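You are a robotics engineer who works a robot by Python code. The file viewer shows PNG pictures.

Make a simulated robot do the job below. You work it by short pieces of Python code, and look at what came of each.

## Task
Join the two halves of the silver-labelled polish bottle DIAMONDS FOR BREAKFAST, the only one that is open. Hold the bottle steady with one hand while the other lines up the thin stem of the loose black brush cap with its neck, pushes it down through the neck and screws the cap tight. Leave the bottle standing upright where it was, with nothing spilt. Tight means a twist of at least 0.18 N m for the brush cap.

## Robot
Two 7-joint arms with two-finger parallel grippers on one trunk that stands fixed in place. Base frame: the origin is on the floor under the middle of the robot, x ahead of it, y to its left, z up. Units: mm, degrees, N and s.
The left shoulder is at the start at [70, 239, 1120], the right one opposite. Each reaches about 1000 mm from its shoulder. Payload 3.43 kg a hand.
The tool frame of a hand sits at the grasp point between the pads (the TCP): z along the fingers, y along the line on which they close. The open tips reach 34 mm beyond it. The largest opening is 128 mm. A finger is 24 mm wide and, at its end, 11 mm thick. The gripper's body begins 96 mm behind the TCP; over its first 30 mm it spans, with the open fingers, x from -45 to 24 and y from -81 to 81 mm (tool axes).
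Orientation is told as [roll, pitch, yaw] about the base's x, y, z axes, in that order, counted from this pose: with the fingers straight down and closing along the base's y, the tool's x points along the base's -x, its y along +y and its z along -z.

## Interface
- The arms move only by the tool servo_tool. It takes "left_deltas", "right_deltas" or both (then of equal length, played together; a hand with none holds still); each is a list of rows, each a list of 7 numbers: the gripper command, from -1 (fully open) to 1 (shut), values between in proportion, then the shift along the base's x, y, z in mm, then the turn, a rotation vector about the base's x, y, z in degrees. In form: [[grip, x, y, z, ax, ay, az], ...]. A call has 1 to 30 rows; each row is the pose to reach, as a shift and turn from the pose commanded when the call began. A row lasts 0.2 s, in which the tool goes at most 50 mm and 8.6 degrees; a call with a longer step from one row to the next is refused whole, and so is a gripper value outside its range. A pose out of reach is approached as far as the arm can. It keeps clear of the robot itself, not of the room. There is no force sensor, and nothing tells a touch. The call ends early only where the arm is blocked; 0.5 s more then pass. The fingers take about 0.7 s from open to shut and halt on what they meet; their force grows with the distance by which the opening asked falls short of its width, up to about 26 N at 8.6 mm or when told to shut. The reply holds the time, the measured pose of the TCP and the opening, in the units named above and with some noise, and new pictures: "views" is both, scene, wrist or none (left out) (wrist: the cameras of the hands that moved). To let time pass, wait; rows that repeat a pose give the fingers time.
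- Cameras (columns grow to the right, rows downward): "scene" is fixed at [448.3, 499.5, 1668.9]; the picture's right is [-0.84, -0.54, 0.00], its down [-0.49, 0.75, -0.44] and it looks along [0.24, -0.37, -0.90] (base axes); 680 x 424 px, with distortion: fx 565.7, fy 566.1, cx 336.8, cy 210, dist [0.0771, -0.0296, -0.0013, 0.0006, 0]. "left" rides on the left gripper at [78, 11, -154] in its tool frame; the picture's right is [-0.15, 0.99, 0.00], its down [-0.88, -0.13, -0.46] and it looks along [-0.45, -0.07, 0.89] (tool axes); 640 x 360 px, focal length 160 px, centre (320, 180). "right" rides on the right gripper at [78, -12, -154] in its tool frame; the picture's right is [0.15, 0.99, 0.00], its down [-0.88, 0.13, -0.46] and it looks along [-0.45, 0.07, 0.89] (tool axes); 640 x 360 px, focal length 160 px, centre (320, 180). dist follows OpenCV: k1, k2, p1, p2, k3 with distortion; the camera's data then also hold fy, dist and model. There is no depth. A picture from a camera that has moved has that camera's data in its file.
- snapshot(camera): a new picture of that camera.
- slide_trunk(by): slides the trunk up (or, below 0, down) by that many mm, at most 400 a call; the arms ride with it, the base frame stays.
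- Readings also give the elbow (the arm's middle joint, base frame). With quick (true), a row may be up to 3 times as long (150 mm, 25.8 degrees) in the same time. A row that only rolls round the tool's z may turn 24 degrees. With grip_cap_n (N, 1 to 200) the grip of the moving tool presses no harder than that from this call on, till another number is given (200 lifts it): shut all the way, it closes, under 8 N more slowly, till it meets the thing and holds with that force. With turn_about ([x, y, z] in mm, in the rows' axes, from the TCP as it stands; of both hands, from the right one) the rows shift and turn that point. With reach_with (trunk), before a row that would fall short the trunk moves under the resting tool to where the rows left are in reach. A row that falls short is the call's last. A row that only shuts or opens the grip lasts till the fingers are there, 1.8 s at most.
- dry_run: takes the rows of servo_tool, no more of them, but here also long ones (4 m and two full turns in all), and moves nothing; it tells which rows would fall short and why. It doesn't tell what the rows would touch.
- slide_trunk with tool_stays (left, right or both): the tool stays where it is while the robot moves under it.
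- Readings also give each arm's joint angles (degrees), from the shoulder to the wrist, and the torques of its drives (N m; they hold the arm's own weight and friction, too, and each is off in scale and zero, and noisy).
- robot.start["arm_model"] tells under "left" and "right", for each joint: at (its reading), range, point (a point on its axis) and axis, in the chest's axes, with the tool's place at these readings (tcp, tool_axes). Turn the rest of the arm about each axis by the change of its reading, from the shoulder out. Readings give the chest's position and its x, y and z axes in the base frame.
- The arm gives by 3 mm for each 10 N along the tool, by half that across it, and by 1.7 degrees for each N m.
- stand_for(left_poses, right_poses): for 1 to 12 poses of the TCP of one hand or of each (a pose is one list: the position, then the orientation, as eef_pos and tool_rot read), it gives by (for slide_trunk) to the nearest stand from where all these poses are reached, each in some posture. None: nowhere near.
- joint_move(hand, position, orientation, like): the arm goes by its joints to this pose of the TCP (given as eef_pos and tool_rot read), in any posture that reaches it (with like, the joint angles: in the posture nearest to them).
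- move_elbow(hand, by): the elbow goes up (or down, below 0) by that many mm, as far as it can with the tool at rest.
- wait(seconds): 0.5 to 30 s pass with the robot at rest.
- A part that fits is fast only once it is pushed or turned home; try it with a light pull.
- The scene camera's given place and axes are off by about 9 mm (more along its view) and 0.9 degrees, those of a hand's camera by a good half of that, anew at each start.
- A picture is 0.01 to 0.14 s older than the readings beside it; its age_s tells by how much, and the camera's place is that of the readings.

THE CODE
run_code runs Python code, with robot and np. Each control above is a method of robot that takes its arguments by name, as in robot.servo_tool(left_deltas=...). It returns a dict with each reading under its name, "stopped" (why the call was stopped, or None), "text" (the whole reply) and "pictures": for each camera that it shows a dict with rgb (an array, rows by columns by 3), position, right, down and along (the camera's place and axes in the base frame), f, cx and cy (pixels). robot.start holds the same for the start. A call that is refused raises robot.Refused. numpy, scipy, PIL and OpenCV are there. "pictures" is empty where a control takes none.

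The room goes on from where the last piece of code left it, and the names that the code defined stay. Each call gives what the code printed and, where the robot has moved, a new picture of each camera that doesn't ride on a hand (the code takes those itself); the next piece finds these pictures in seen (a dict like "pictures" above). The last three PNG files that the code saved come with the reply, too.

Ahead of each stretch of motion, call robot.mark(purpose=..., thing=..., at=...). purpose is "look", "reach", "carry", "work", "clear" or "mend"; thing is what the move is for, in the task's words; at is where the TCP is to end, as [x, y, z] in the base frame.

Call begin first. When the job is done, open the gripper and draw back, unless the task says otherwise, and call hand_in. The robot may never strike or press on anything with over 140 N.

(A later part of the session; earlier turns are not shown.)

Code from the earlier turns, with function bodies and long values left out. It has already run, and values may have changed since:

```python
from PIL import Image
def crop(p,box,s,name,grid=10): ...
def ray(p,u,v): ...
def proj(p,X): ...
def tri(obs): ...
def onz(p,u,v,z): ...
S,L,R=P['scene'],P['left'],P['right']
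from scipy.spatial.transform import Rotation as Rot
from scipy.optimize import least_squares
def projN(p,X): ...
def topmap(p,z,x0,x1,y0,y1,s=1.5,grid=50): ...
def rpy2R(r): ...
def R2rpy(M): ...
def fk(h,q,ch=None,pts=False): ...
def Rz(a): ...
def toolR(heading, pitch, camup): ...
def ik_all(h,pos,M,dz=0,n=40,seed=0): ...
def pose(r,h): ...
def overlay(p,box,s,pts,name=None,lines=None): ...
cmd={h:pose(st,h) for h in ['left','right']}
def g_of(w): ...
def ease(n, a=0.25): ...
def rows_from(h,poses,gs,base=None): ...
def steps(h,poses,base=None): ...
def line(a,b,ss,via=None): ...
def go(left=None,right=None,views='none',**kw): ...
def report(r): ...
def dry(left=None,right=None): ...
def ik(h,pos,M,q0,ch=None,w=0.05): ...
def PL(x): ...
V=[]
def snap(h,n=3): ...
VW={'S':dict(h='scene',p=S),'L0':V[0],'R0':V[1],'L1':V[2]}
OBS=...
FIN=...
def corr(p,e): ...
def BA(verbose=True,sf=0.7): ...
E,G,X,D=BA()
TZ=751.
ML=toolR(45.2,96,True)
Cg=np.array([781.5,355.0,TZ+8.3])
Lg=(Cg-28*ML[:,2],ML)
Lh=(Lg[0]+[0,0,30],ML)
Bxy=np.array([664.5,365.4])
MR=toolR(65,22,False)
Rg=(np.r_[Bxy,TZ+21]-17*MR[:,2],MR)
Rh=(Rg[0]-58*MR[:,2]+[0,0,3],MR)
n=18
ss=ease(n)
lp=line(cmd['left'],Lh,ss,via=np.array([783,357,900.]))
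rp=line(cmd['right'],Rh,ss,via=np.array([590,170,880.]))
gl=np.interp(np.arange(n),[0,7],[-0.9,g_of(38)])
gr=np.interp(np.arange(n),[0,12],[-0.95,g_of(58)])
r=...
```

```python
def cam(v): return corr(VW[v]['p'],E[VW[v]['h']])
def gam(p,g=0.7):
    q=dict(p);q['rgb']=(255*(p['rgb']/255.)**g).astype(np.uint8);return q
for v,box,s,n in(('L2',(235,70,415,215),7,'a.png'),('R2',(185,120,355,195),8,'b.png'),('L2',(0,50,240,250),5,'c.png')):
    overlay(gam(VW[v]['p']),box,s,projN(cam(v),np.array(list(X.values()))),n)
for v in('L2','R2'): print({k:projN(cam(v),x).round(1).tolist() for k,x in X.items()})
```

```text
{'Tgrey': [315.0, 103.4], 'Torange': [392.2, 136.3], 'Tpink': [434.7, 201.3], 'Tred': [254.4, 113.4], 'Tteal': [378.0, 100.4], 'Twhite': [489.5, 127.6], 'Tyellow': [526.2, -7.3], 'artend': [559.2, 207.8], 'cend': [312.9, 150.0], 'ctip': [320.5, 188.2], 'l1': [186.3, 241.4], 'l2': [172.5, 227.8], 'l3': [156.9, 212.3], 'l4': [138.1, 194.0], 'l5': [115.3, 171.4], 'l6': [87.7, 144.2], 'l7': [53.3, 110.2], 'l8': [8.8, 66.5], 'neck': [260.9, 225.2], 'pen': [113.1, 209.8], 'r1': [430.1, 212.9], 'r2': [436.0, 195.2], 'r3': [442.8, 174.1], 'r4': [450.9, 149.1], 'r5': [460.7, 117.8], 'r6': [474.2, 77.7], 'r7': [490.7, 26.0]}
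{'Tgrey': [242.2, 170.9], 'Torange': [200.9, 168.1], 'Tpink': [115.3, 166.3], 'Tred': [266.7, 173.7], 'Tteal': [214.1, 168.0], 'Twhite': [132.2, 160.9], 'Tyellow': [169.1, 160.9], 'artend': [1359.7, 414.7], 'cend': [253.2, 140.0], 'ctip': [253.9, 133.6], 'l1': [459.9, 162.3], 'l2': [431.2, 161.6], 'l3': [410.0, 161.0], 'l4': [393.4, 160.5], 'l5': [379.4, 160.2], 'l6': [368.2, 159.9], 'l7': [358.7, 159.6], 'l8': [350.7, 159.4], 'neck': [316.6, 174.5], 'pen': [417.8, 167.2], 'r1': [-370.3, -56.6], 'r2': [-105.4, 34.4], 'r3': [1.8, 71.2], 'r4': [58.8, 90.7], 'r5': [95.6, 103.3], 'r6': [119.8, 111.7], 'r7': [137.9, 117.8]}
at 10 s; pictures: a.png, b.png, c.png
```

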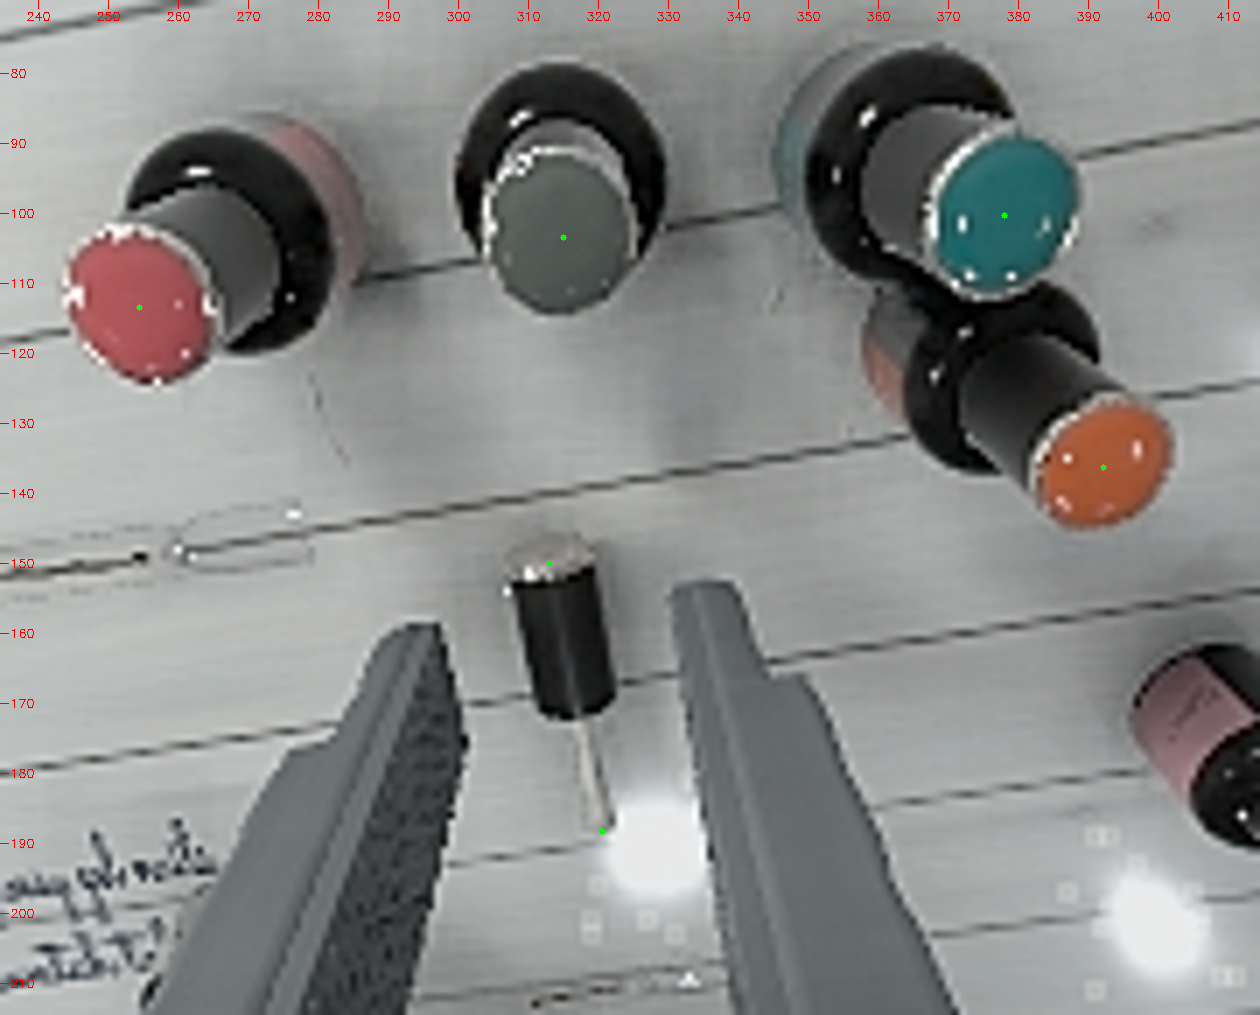

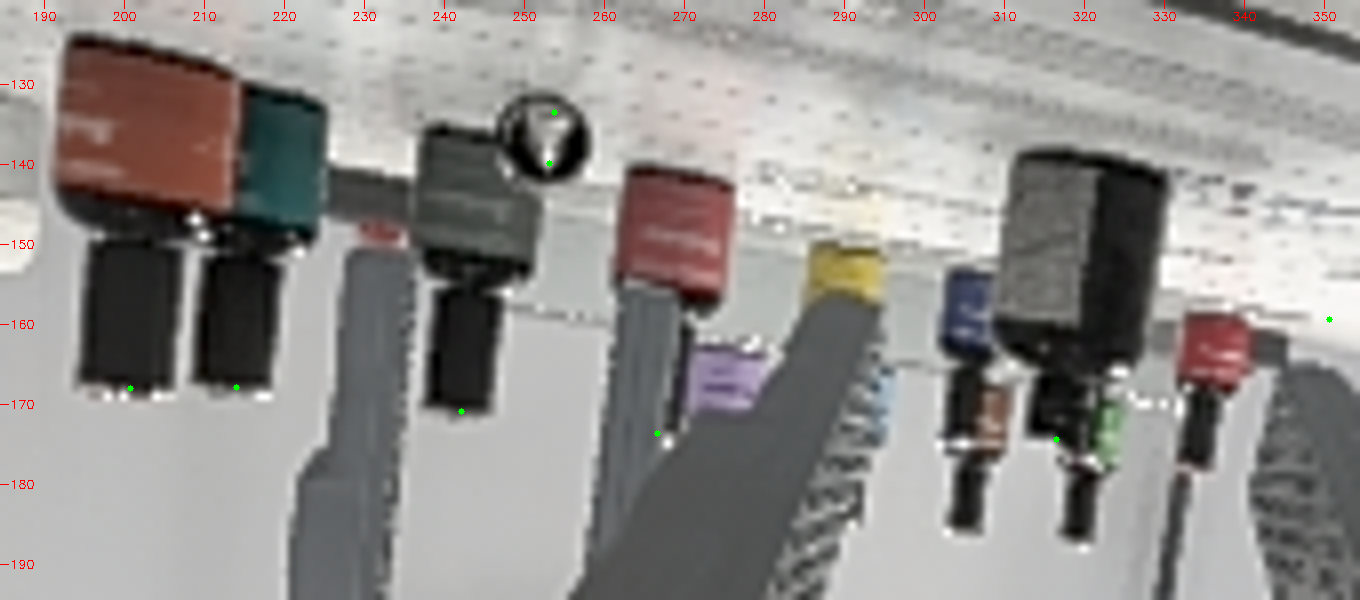

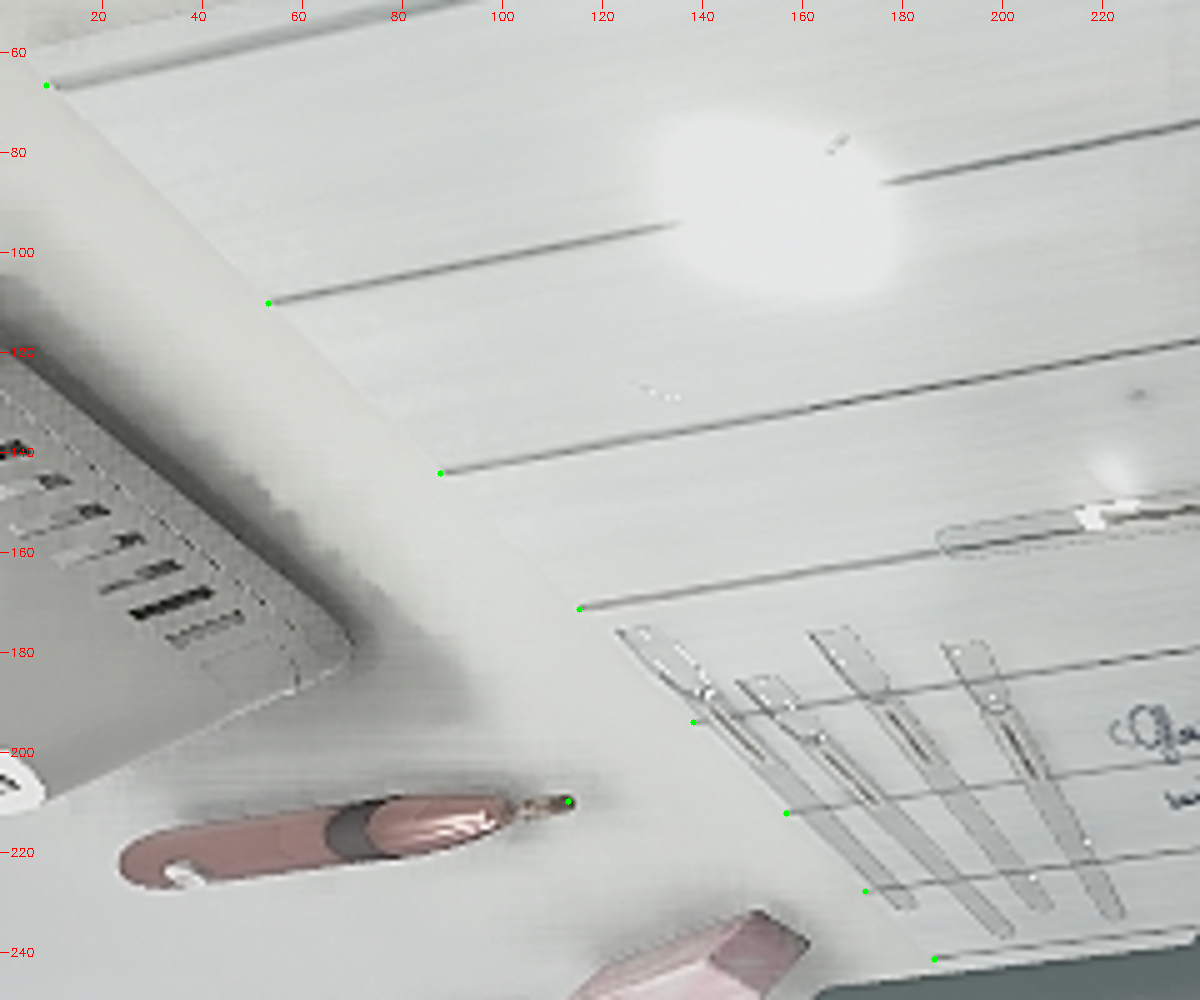

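```python
OBS['L2']=dict(Tgrey=(314.6,102.8),Tred=(254.5,112.9),Tteal=(377.8,100.2),Torange=(392,135.9),cend=(313,149.8),ctip=(320.6,187.8),l8=(10.3,66.8),l7=(54,110.1),l6=(88.3,144.2),l5=(115.6,171.3),l4=(138.3,194),l3=(157,212.3),l2=(172.7,227.8),l1=(186.3,241.3),pen=(114,210))
OBS['R2']=dict(Tgrey=(241.6,171.3),Torange=(200.2,168.6),Tteal=(213.5,168.6),neck=(316.6,174.6))
FIN+= [('L2',1,-1,297.3,158.6),('L2',-1,-1,301.2,175.6),('L2',1,1,330.5,153.7),('R2',1,-1,294.3,158),('R2',1,1,344,165.3)]
E,G,X,D=BA()
def cam(v): return corr(VW[v]['p'],E[VW[v]['h']]+D.get(v,np.zeros(6)))
def cyl(p,a,b,ra,rb=None,n=40):
    rb=ra if rb is None else rb;a=np.array(a,float);b=np.array(b,float)
    z=(b-a)/np.linalg.norm(b-a);x=np.cross(z,[0.3,0.1,1]) if abs(z[2])<.9 else np.cross(z,[1,0,0]);x/=np.linalg.norm(x);y=np.cross(z,x)
    t=np.linspace(0,2*np.pi,n);c=np.outer(np.cos(t),x)+np.outer(np.sin(t),y)
    s=np.cross(z,a-p['position']);s/=np.linalg.norm(s)
    return [projN(p,a+ra*c),projN(p,b+rb*c),projN(p,np.array([a+ra*s,b+rb*s])),projN(p,np.array([a-ra*s,b-rb*s]))]
def fingers(p,po,w):
    t,M=po;out=[]
    for sy in(-1,1):
        y=sy*(w/2+1.5);out.append(projN(p,np.array([t+M@np.array(v) for v in[(12,y,-20),(12,y,34),(-12,y,34),(-12,y,-20)]])))
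        out.append(projN(p,np.array([t+M@np.array(v) for v in[(12,y,34),(12,y+sy*9.5,34),(-12,y+sy*9.5,34),(-12,y,34)]])))
    return out
TZ=G[0];ax=X['ctip']-X['cend'];ax[2]=0;ax/=np.linalg.norm(ax);print(np.degrees(np.arctan2(-ax[1],-ax[0])))
c0=np.r_[X['cend'][:2],TZ+8.3];nk=X['neck']
def model(p): return cyl(p,c0,c0+ax*31,8.3)+cyl(p,np.r_[nk[:2],TZ],np.r_[nk[:2],TZ+32],14.5)+cyl(p,np.r_[nk[:2],TZ+38],nk,6)+fingers(p,VW['L2']['pose'],38)
overlay(gam(VW['L2']['p']),(285,138,345,198),16,[],'a.png',model(cam('L2')))
overlay(gam(VW['R2']['p']),(220,122,340,187),11,[],'b.png',model(cam('R2')));
```

```text
cost 42.93443708582776 E [[-0.43, -2.19, -7.44, 0.67, 0.32, -0.28], [6.07, 1.55, 6.15, -0.51, -0.25, 0.39], [2.1, -2.98, 7.46, 0.04, 0.13, -0.4]]
table,top,delta,hw,tipz [750.6 820.6   1.2  11.3  33.5] +- [1.1 1.  0.4 0.3 1. ]
Tgrey [842.2 396.7 820.5] [0.7 0.7 1. ]
Torange [860.5 327.4 820.6] [0.8 0.8 1. ]
Tpink [839.6 227.6 820.5] [0.9 1.  1. ]
Tred [808.1 431.  820.6] [0.7 0.8 1. ]
Tteal [872.4 358.7 820.6] [0.8 0.8 1. ]
Twhite [914.5 265.8 820.5] [1. 1. 1.]
Tyellow [962.1 331.7 820.5] [1.1 1.  1. ]
artend [953.2 -63.8 751.8] [2.8 2.  3.5]
cend [787.7 361.8 760.1] [0.8 0.7 1.4]
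ctip [741.9 315.6 757.5] [0.8 0.8 1.4]
neck [664.1 365.6 800.3] [0.7 0.8 1. ]
pen [503.6 568.7 756.7] [1.1 1.1 1.3]
S {}
L1 {}
L0 {'l5': [-0.3, 0.6]}
R0 {'r5': [-0.2, 0.6], 'Tred': [-0.5, -0.4]}
L2 {}
R2 {}
[[1.2, 0.6], [0.6, 0.4], [0.6, -0.6], [0.6, -1.4], [-0.2, 0.3], [-0.1, 0.4], [-0.6, 0.2], [-0.9, 0.2], [-0.5, 0.2], [-0.5, -0.1], [-0.1, 0.1], [2.2, -0.5], [2.5, -0.4]]
45.26883696422735
at 10 s; pictures: a.png, b.png
```

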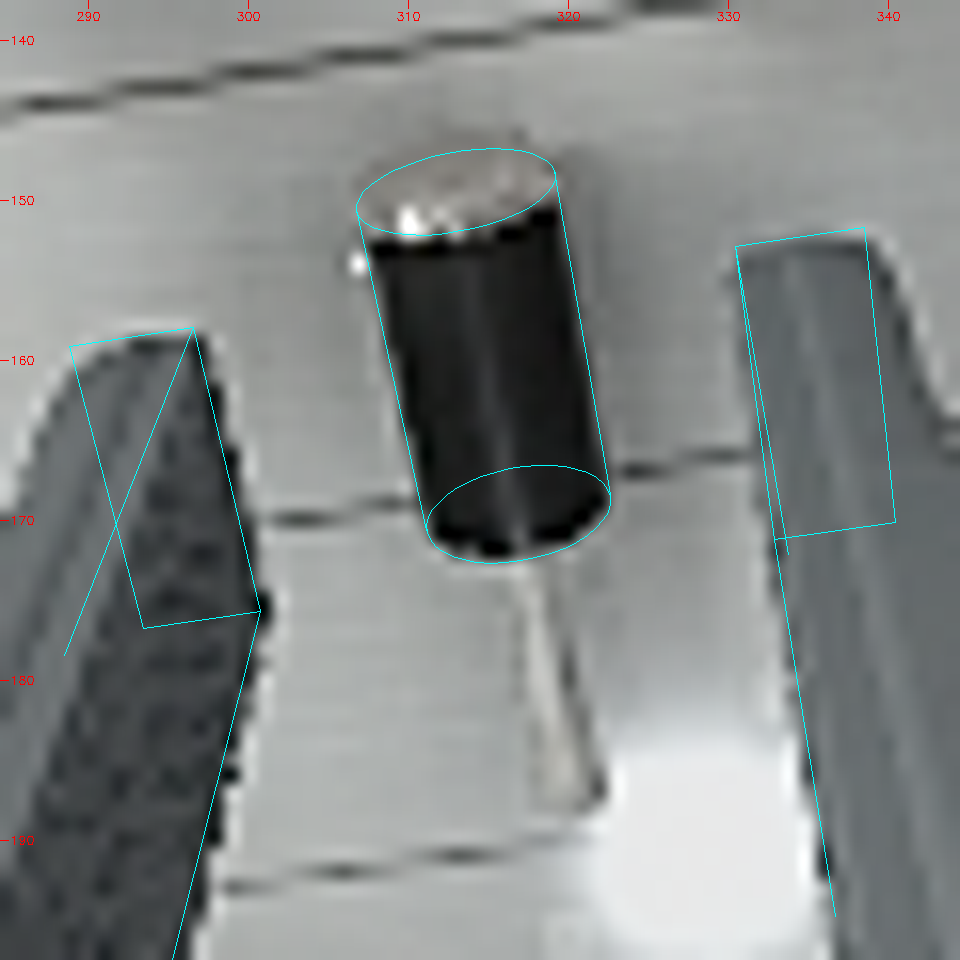

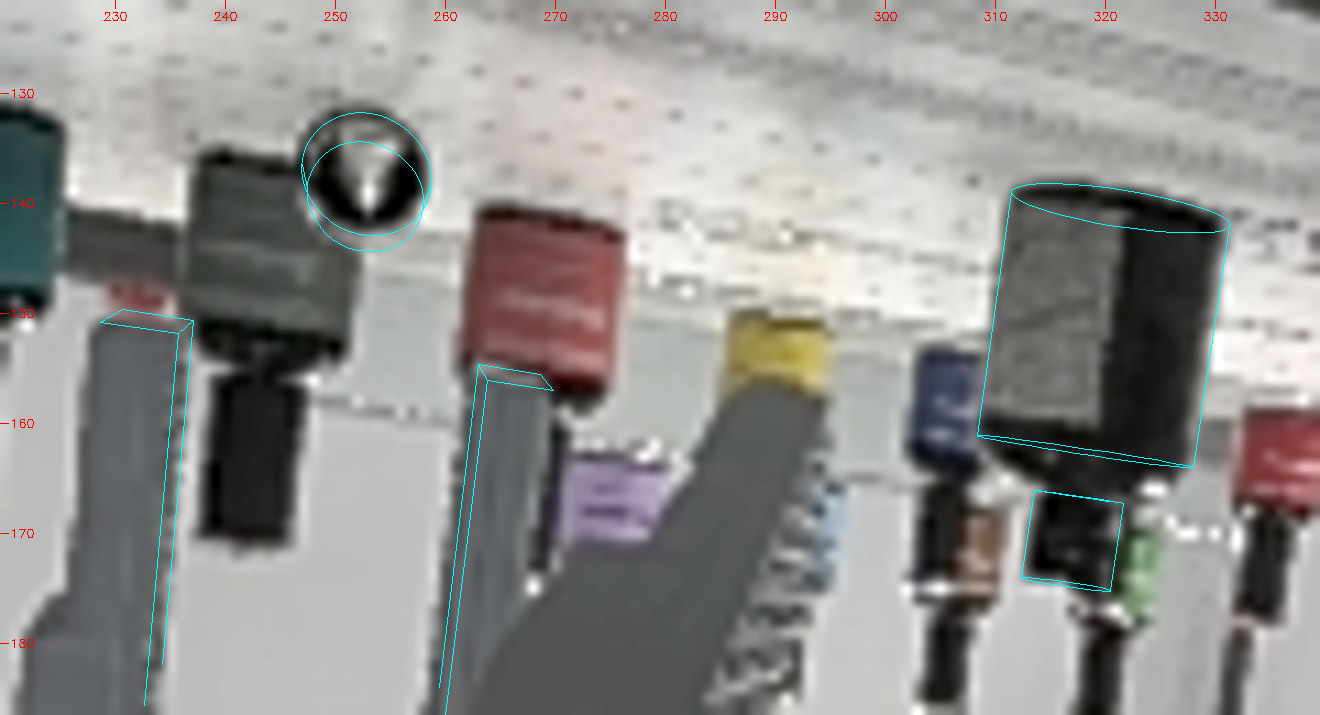

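```python
MOUNT={}
for h,pp in(('left',[78.2,11,-154]),('right',[78.2,-11.7,-154])):
    As=[];ps=[]
    for v in VW.values():
        if v['h']==h and v is not VW['R2']:
            t,M=v['pose'];p=v['p'];As.append(M.T@np.stack([p['right'],p['down'],p['along']],1));ps.append(M.T@(p['position']-t))
    print(h,np.array(ps).round(1).tolist())
    MOUNT[h]=(np.array(pp),Rot.from_matrix(As).mean().as_matrix())
def pose_from_cam(h,p):
    A=Rot.from_matrix(np.stack([p['right'],p['down'],p['along']],1)).as_matrix();M=A@MOUNT[h][1].T
    return p['position']-M@MOUNT[h][0],M
pr=pose_from_cam('right',VW['R2']['p']);print('right now',pr[0],pr[0]-cmd['right'][0])
pl=pose_from_cam('left',VW['L2']['p']);print('left now',pl[0],pl[0]-cmd['left'][0])
VW['R2']['pose']=pr
E,G,X,D=BA(False);print(G,X['neck'],X['cend'],X['ctip'])
TZ=G[0];Bxy=X['neck'][:2]
Rg=(np.r_[Bxy,TZ+21]-17*MR[:,2],MR)
rp=line(cmd['right'],Rg,ease(6));
r=dry(None,(rp,0))
if 'every row is in reach' in r['text']:
    robot.mark(purpose='reach',thing='silver-labelled polish bottle',at=[float(v) for v in Rg[0]])
    r=go(None,(rp,np.linspace(g_of(57),g_of(44),6)))
    v=snap('right');v['pose']=pose_from_cam('right',v['p']);VW['R3']=v;print(v['pose'][0],v['pose'][0]-Rg[0])
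    t,M=v['pose'];print('bottle in tool',M.T@(np.r_[Bxy,TZ+21]-t))
    nk=X['neck'];p=cam('R3')
    overlay(gam(v['p']),(260,120,380,210),10,[],'b.png',cyl(p,np.r_[nk[:2],TZ],np.r_[nk[:2],TZ+32],14.3)+cyl(p,np.r_[nk[:2],TZ+38],nk,6)+fingers(p,v['pose'],v['w']))
```

```text
left [[78.4, 10.7, -153.2], [76.3, 12.6, -154.2], [77.6, 12.9, -153.0]]
right [[78.3, -11.7, -154.8]]
right now [634.9 301.3 805.6] [-0.2 -1.1  2.5]
left now [784.7 355.  815.8] [ 1.2 -2.  -1.4]
[750.6 820.7   1.2  11.3  33.4] [664.2 365.4 800.4] [787.8 361.8 760.2] [742.  315.5 757.6]
every row is in reach
t 12.4 stopped None chest [6.1, 2.0, 1134.1]
left [784.1 356.6 816.7] err [ 0.5 -0.5 -0.4] roterr [-0.42, 0.14, 0.02] w 38.1 q [79.1, 26.9, -73.9, 38.9, 80.5, -92.5, -124.0] tau [33.84, 1.95, 8.78, 3.2, 0.14, 0.39, -0.18] elbow [460.3, 403.7, 1066.8]
right [656.4 349.9 779.6] err [-1.2 -1.3  1.6] roterr [-0.14, -0.06, -0.08] w 44.3 q [63.6, -6.3, -93.1, 65.9, -153.7, 15.3, -137.9] tau [17.13, -4.96, 6.18, 2.38, -0.57, -0.62, 0.48] elbow [446.5, -159.3, 945.8]
[657.4 349.4 779. ] [-0.1 -1.7  1. ]
bottle in tool [ 0.2  0.6 18.9]
at 12 s; pictures: scene, b.png
```

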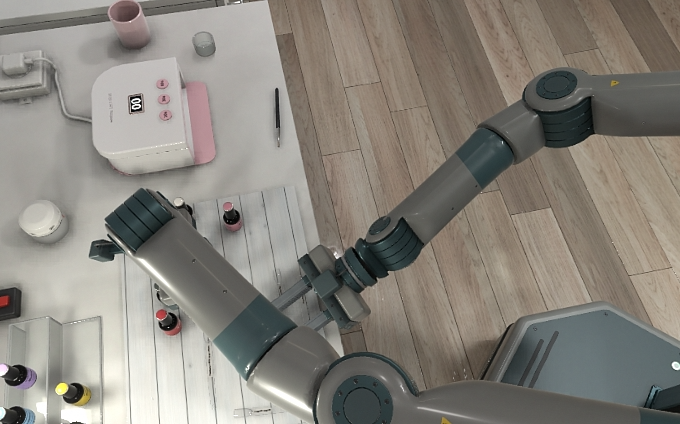

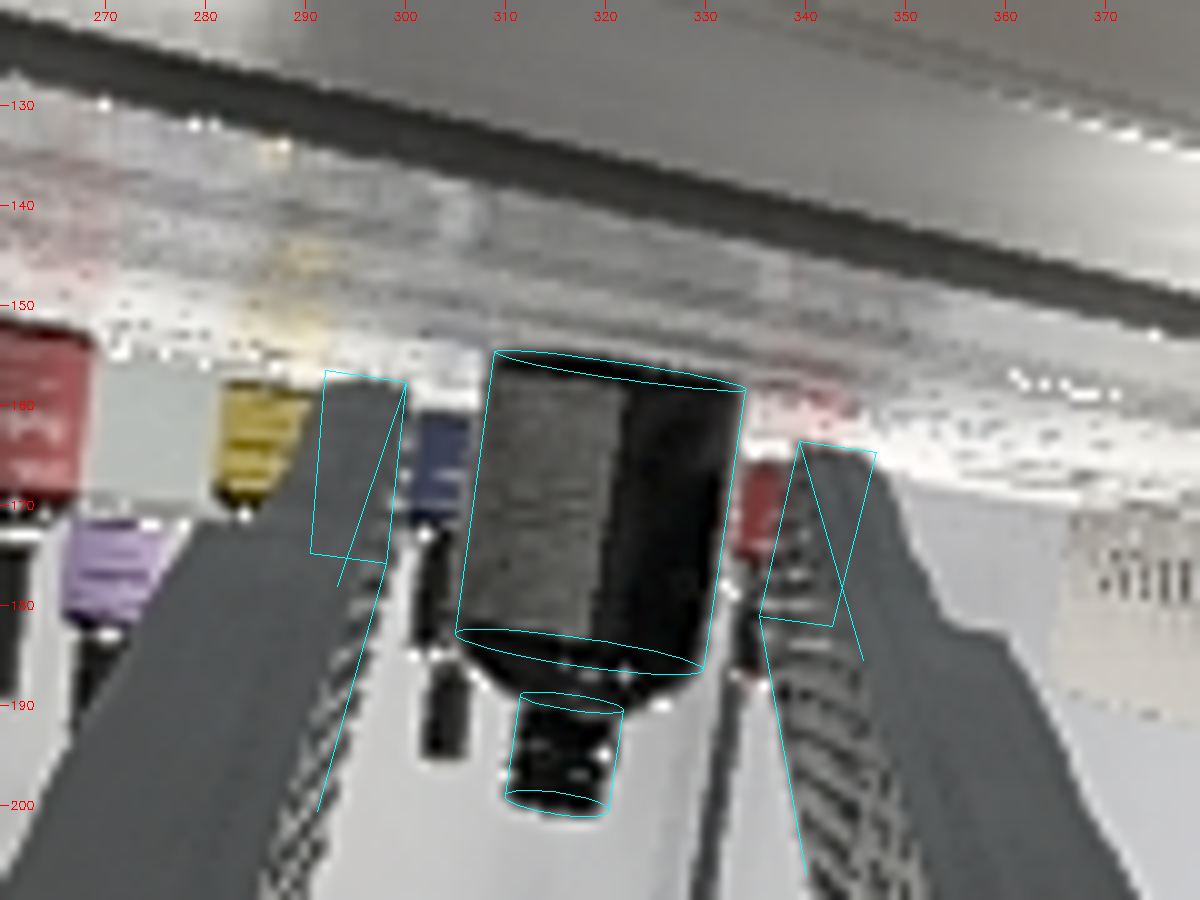

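```python
r=go(None,([cmd['right']],1.0))
ax=X['ctip']-X['cend'];ax[2]=0;ax/=np.linalg.norm(ax)
ML=toolR(np.degrees(np.arctan2(-ax[1],-ax[0])),96,True)
Cg=np.r_[X['cend'][:2],TZ+8.2]+ax*9.5
Lg=(Cg-28.3*ML[:,2],ML);print(Lg[0])
robot.mark(purpose='reach',thing='black brush cap',at=[float(v) for v in Lg[0]])
r=go((line(cmd['left'],Lg,ease(5)),np.linspace(g_of(37),g_of(30),5)),None,views='wrist')
t,M=pose(r,'left');p=r['pictures']['left'];print('cam in tool',M.T@(p['position']-t))
v=snap('left');v['pose']=pose_from_cam('left',v['p']);VW['L4']=v;print(v['pose'][0])
v=snap('right');v['pose']=pose_from_cam('right',v['p']);VW['R4']=v;print(v['pose'][0])
c0=np.r_[X['cend'][:2],TZ+8.2]
print('cap end in tool',M.T@(c0-t))
def model(p): return cyl(p,c0,c0+ax*31,8.2)+cyl(p,np.r_[nk[:2],TZ],np.r_[nk[:2],TZ+32],14.3)+cyl(p,np.r_[nk[:2],TZ+38],nk,6)+fingers(p,VW['L4']['pose'],VW['L4']['w'])
overlay(gam(VW['L4']['p']),(285,140,350,205),14,[],'a.png',model(cam('L4')))
overlay(gam(VW['R4']['p']),(200,125,350,210),9,[],'b.png',model(cam('R4')));
```

```text
t 13.2 stopped None chest [6.1, 2.0, 1134.1]
left [784.1 356.4 816.8] err [ 0.5 -0.7 -0.3] roterr [-0.42, 0.14, 0.02] w 38.1 q [79.1, 26.9, -73.9, 38.9, 80.5, -92.5, -124.0] tau [34.18, 2.68, 8.12, 3.87, 0.04, 0.4, -0.14] elbow [460.3, 403.7, 1066.8]
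right [656.4 350.  779.8] err [-1.2 -1.2  1.8] roterr [-0.29, 0.09, 0.01] w 27.8 q [63.8, -6.4, -93.3, 66.0, -153.5, 15.4, -137.9] tau [16.9, -4.59, 6.15, 0.96, -0.56, -0.67, 0.5] elbow [445.1, -155.2, 944.8]
[783.2 357.1 787. ]
t 14.8 stopped None chest [6.1, 1.9, 1134.1]
left [785.  357.  785.5] err [ 1.8 -0.1 -1.5] roterr [-0.35, 0.07, -0.07] w 30.2 q [76.9, 25.9, -73.7, 36.9, 79.6, -90.0, -125.3] tau [33.14, 3.34, 7.26, 4.35, 0.05, 0.57, -0.13] elbow [461.4, 400.6, 1052.8]
right [656.4 349.8 779.8] err [-1.2 -1.4  1.8] roterr [-0.29, 0.09, -0.09] w 27.8 q [63.7, -6.4, -93.3, 66.0, -153.5, 15.4, -137.9] tau [16.58, -5.79, 5.04, 1.03, -0.36, -0.75, 0.39] elbow [449.4, -159.8, 948.1]
cam in tool [  75.6   11.8 -155.8]
[784.2 354.8 787.4]
[657.8 350.3 778.8]
cap end in tool [ 8.2 -1.5 25.9]
at 15 s; pictures: scene, a.png, b.png
```

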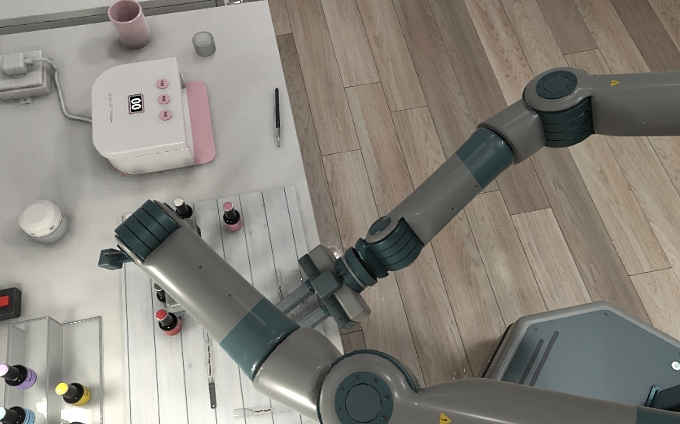

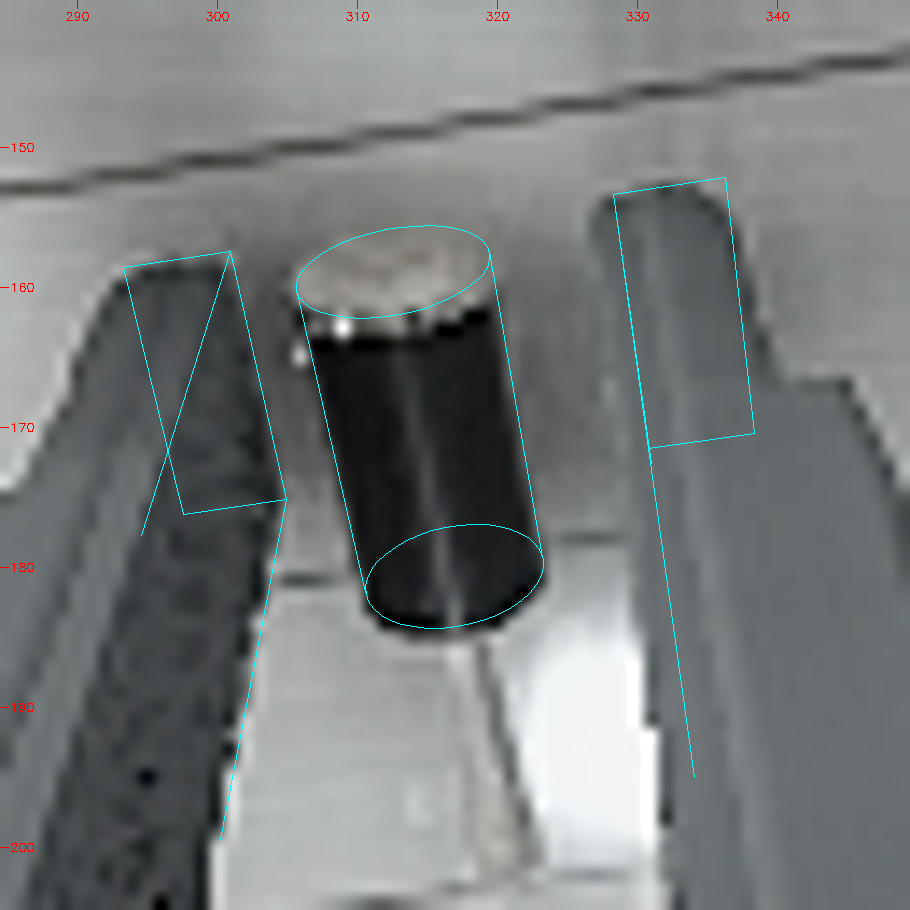

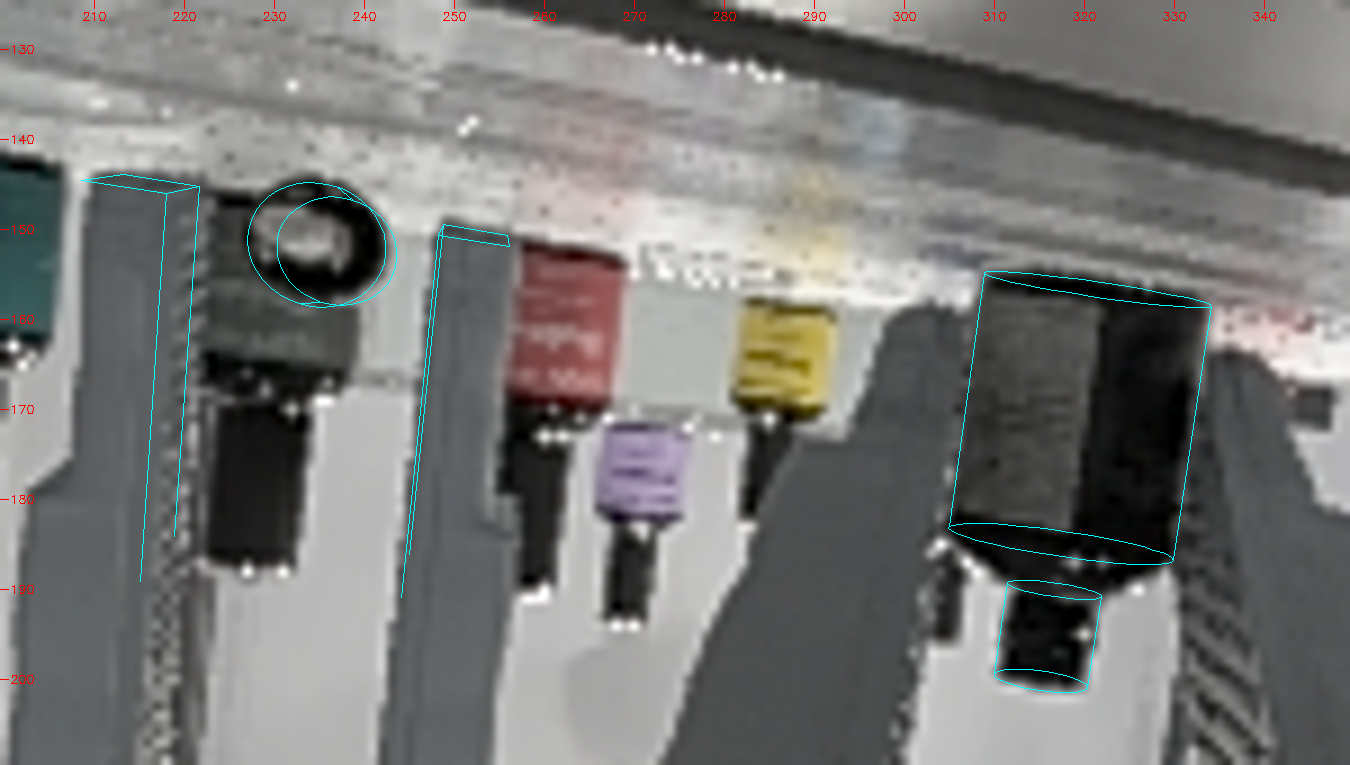

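```python
r=go(([cmd['left']],1.0),None)
v=snap('left');v['pose']=pose_from_cam('left',v['p']);VW['L5']=v
v=snap('right');v['pose']=pose_from_cam('right',v['p']);VW['R5']=v
overlay(gam(VW['L5']['p']),(285,140,350,205),14,[],'a.png')
overlay(gam(VW['R5']['p']),(200,125,350,210),9,[],'b.png');
H0=np.degrees(np.arctan2(-ax[1],-ax[0]));H1=-25.
gl_=np.array([0,0,27.5])   # cap axis in the left tool frame
g0=cmd['left'][0]+cmd['left'][1]@gl_
g1=np.r_[Bxy,800.4+12+55.5]
def sm(x): x=np.clip(x,0,1);return x*x*(3-2*x)
def carry(n):
    out=[]
    for s in ease(n,0.2):
        z=g0[2]+(g1[2]+6-g0[2])*np.sin(np.pi/2*min(1,s/0.5))-6*sm((s-0.7)/0.3)
        xy=g0[:2]+(g1[:2]-g0[:2])*sm((s-0.1)/0.9)
        M=toolR(H0+(H1-H0)*np.interp(s,[0,.1,.85,1],[0,0,.97,1]),96-90*np.interp(s,[0,.12,.3,1],[0,0,.13,1]),True)
        out.append((np.r_[xy,z]-M@gl_,M))
    return out
lp=carry(23);print(steps('left',lp))
for x in lp[::2]: print(x[0]+x[1]@gl_,x[1][:,2].round(2).tolist())
ins=(lp[-1][0]-[0,0,54],lp[-1][1])
r=dry((lp+[ins],1))
```

```text
t 15.7 stopped None chest [6.1, 1.9, 1134.1]
left [783.6 357.3 786.3] err [ 0.4  0.2 -0.7] roterr [-0.42, 0.14, -0.07] w 16.8 q [76.9, 26.0, -73.6, 37.0, 79.6, -90.1, -125.2] tau [34.41, 2.31, 8.26, 3.28, 0.1, 0.34, -0.29] elbow [459.2, 399.3, 1051.7]
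right [656.4 349.8 779.8] err [-1.2 -1.4  1.8] roterr [-0.27, 0.13, 0.0] w 27.8 q [63.7, -6.4, -93.3, 66.0, -153.5, 15.4, -137.9] tau [17.64, -5.45, 4.98, 0.47, -0.43, -0.58, 0.49] elbow [449.4, -159.8, 948.1]
(np.float64(16.782732597198393), np.float64(7.32440654546293))
[781.2 355.1 764.4] [-0.07, -0.07, -0.99]
[781.2 355.1 785.5] [-0.07, -0.07, -0.99]
[779.2 355.2 817.8] [-0.04, -0.03, -1.0]
[770.  356.1 845.7] [0.06, 0.03, -1.0]
[755.4 357.4 865. ] [0.22, 0.08, -0.97]
[737.2 359.  873.5] [0.42, 0.08, -0.9]
[717.6 360.7 873.9] [0.6, 0.02, -0.8]
[698.4 362.4 873.9] [0.74, -0.09, -0.67]
[681.8 363.9 872.9] [0.82, -0.24, -0.51]
[669.8 364.9 870. ] [0.87, -0.37, -0.33]
[664.8 365.4 868.2] [0.9, -0.41, -0.18]
[664.2 365.4 867.9] [0.9, -0.42, -0.1]
every row is in reach
at 16 s; pictures: scene, a.png, b.png
```

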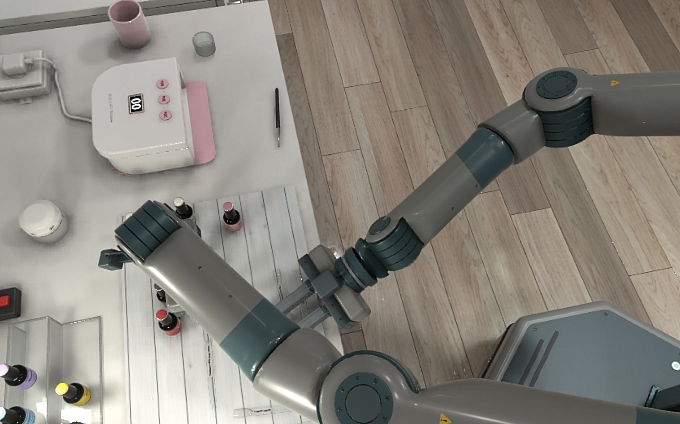

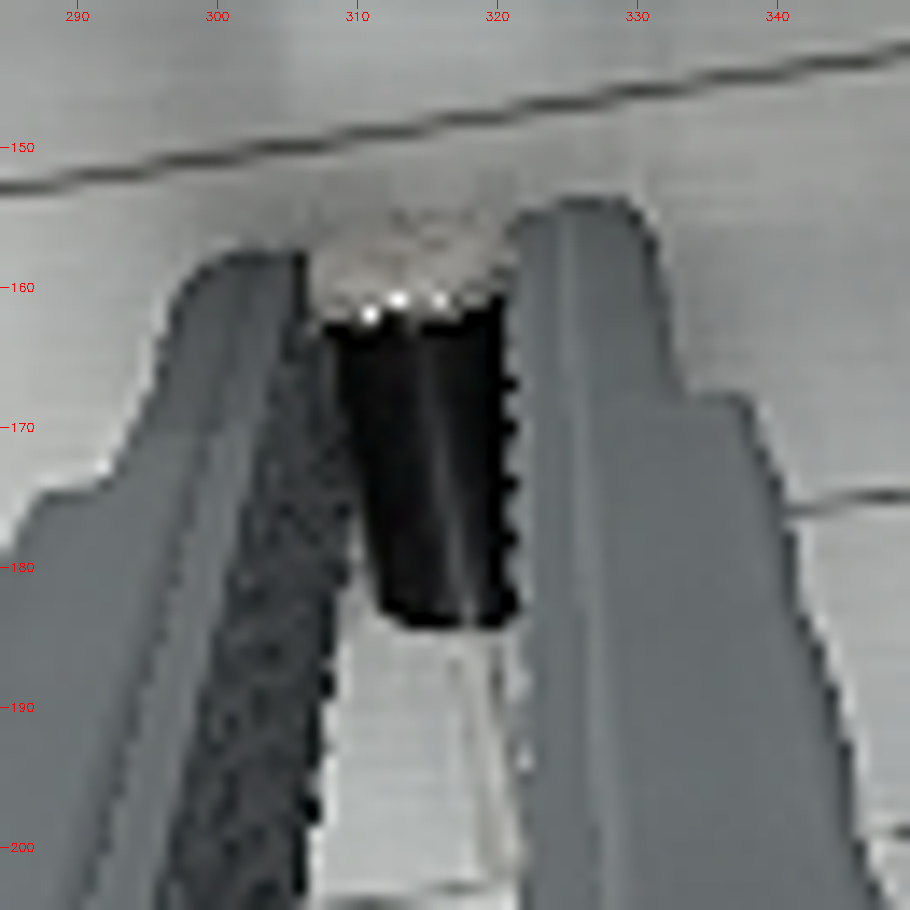

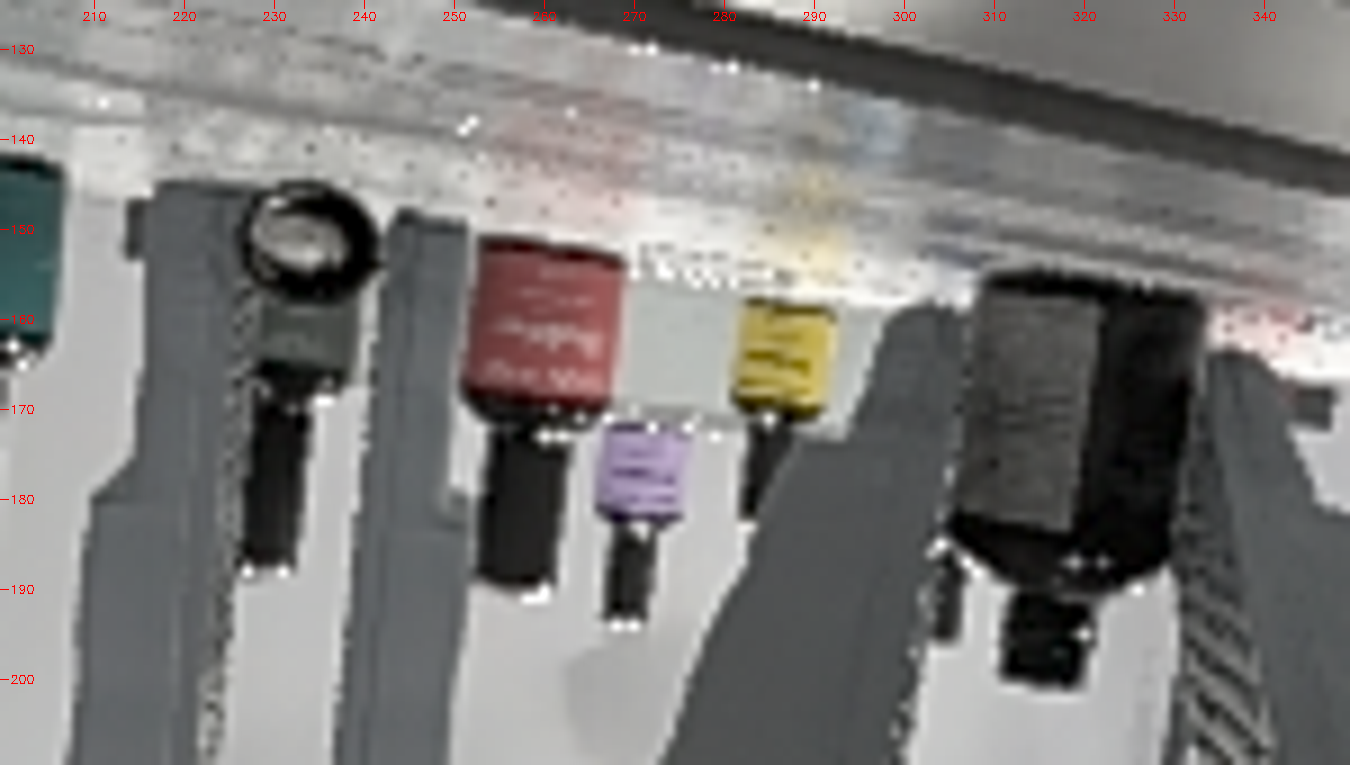

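```python
robot.mark(purpose='carry',thing='black brush cap',at=[float(v) for v in lp[-1][0]])
r=go((lp,1.0),None)
v=snap('left',5);v['pose']=pose_from_cam('left',v['p']);VW['L6']=v;print(v['pose'][0])
v=snap('right',5);v['pose']=pose_from_cam('right',v['p']);VW['R6']=v;print(v['pose'][0])
overlay(gam(VW['L6']['p']),(280,145,350,245),10,[],'a.png')
overlay(gam(VW['R6']['p']),(280,175,360,255),12,[],'b.png');
overlay(VW['R6']['p'],(0,0,640,360),2,[],'c.png');
```

```text
t 21.3 stopped None chest [3.9, 4.1, 1133.7]
left [639.3 377.  870. ] err [-0.2  0.  -0.8] roterr [0.02, 0.21, 0.0] w 16.4 q [9.7, 67.0, -29.6, 112.6, -39.0, -7.4, -78.6] tau [13.67, 21.18, 13.04, 6.25, -0.07, 0.29, -0.26] elbow [128.7, 627.4, 956.8]
right [656.2 349.9 779.7] err [-1.4 -1.3  1.7] roterr [-0.29, 0.09, -0.09] w 27.8 q [63.9, -6.3, -93.4, 65.9, -153.2, 15.1, -137.8] tau [16.4, -5.22, 5.25, 1.63, -0.46, -0.65, 0.28] elbow [449.4, -159.8, 948.1]
[640.5 374.8 870.2]
[657.5 350.4 778.8]
at 21 s; pictures: scene, a.png, b.png, c.png
```

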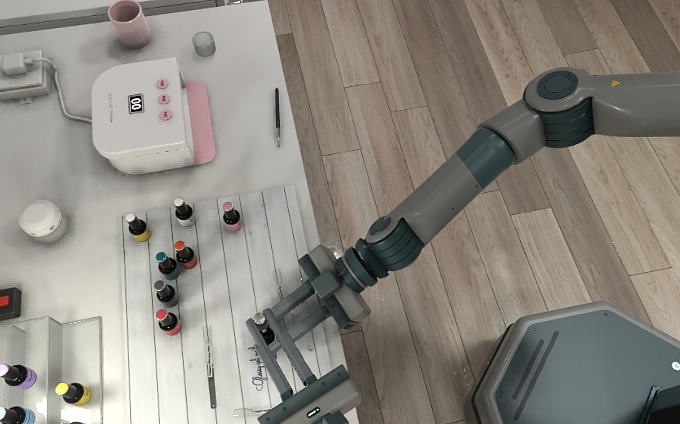

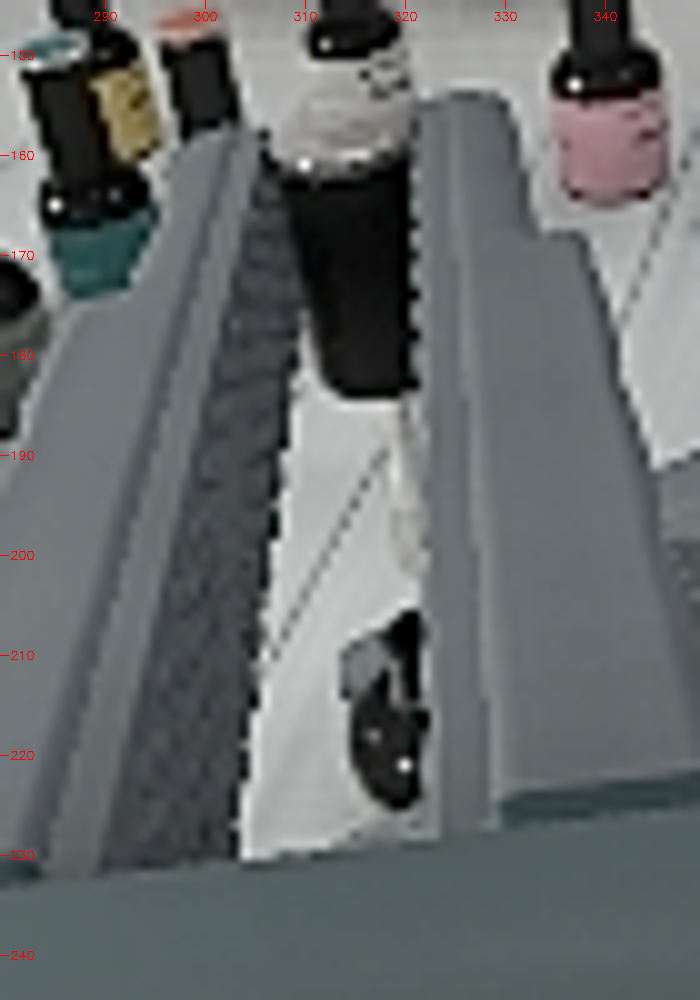

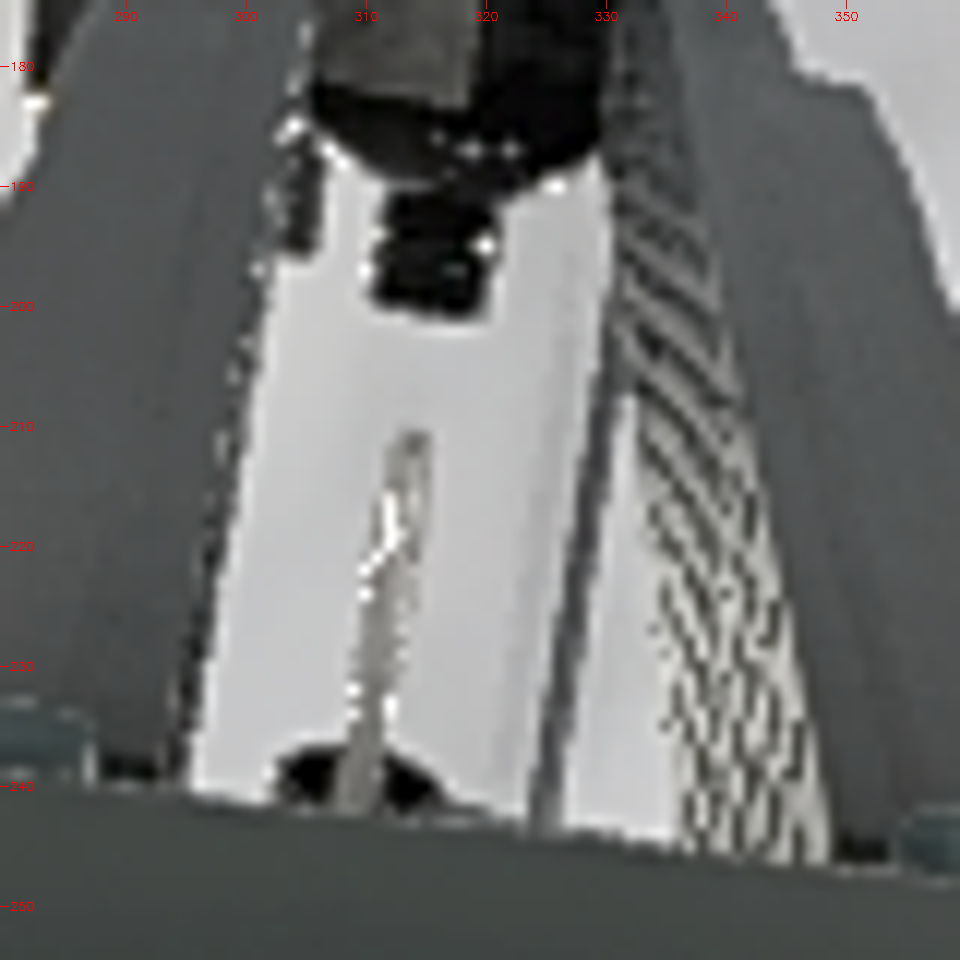

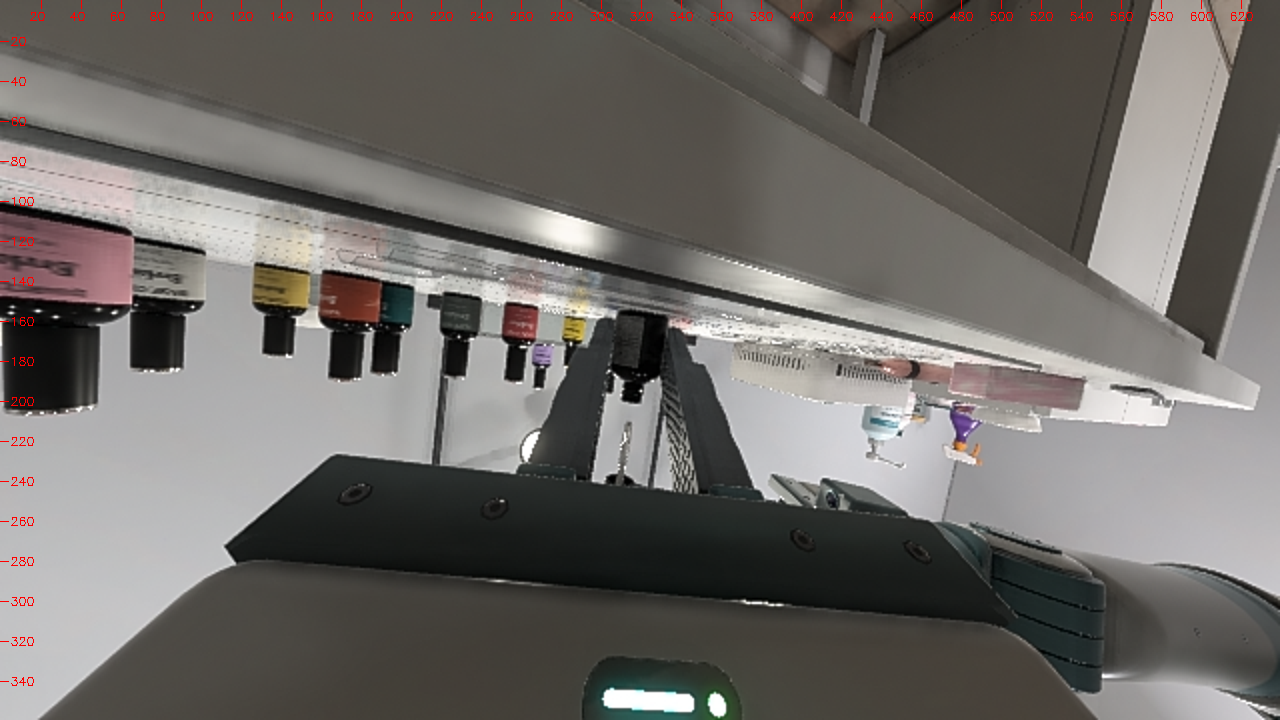

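```python
def bottle(p,xy): return cyl(p,np.r_[xy,TZ],np.r_[xy,TZ+32],14.2)+cyl(p,np.r_[xy,TZ+39],np.r_[xy,800.4],5.6)
def capm(p,xy,ztop): return cyl(p,np.r_[xy,ztop],np.r_[xy,ztop-31],8.2)+cyl(p,np.r_[xy,ztop-31],np.r_[xy,ztop-65],1.8)
S6=snap('scene',5);VW['S6']=dict(h='scene',p=S6)
a=overlay(gam(VW['L6']['p']),(300,150,335,230),13,[],None,bottle(cam('L6'),Bxy)+capm(cam('L6'),Bxy,877))
b=overlay(gam(VW['L6']['p']),(300,150,335,230),13,[],None)
Image.fromarray(np.hstack([a,b])).save('a.png')
a=overlay(gam(VW['R6']['p']),(298,150,338,248),11,[],None,bottle(cam('R6'),Bxy)+capm(cam('R6'),Bxy,877))
Image.fromarray(a).save('b.png')
pS=corr(S6,E['scene']+D['S'])
a=overlay(gam(S6),(242,305,287,355),15,[],None,bottle(pS,Bxy)+capm(pS,Bxy,877));b=overlay(gam(S6),(242,305,287,355),15,[],None)
Image.fromarray(np.hstack([a,b])).save('c.png')
```

```text
at 21 s; pictures: a.png, b.png, c.png
```

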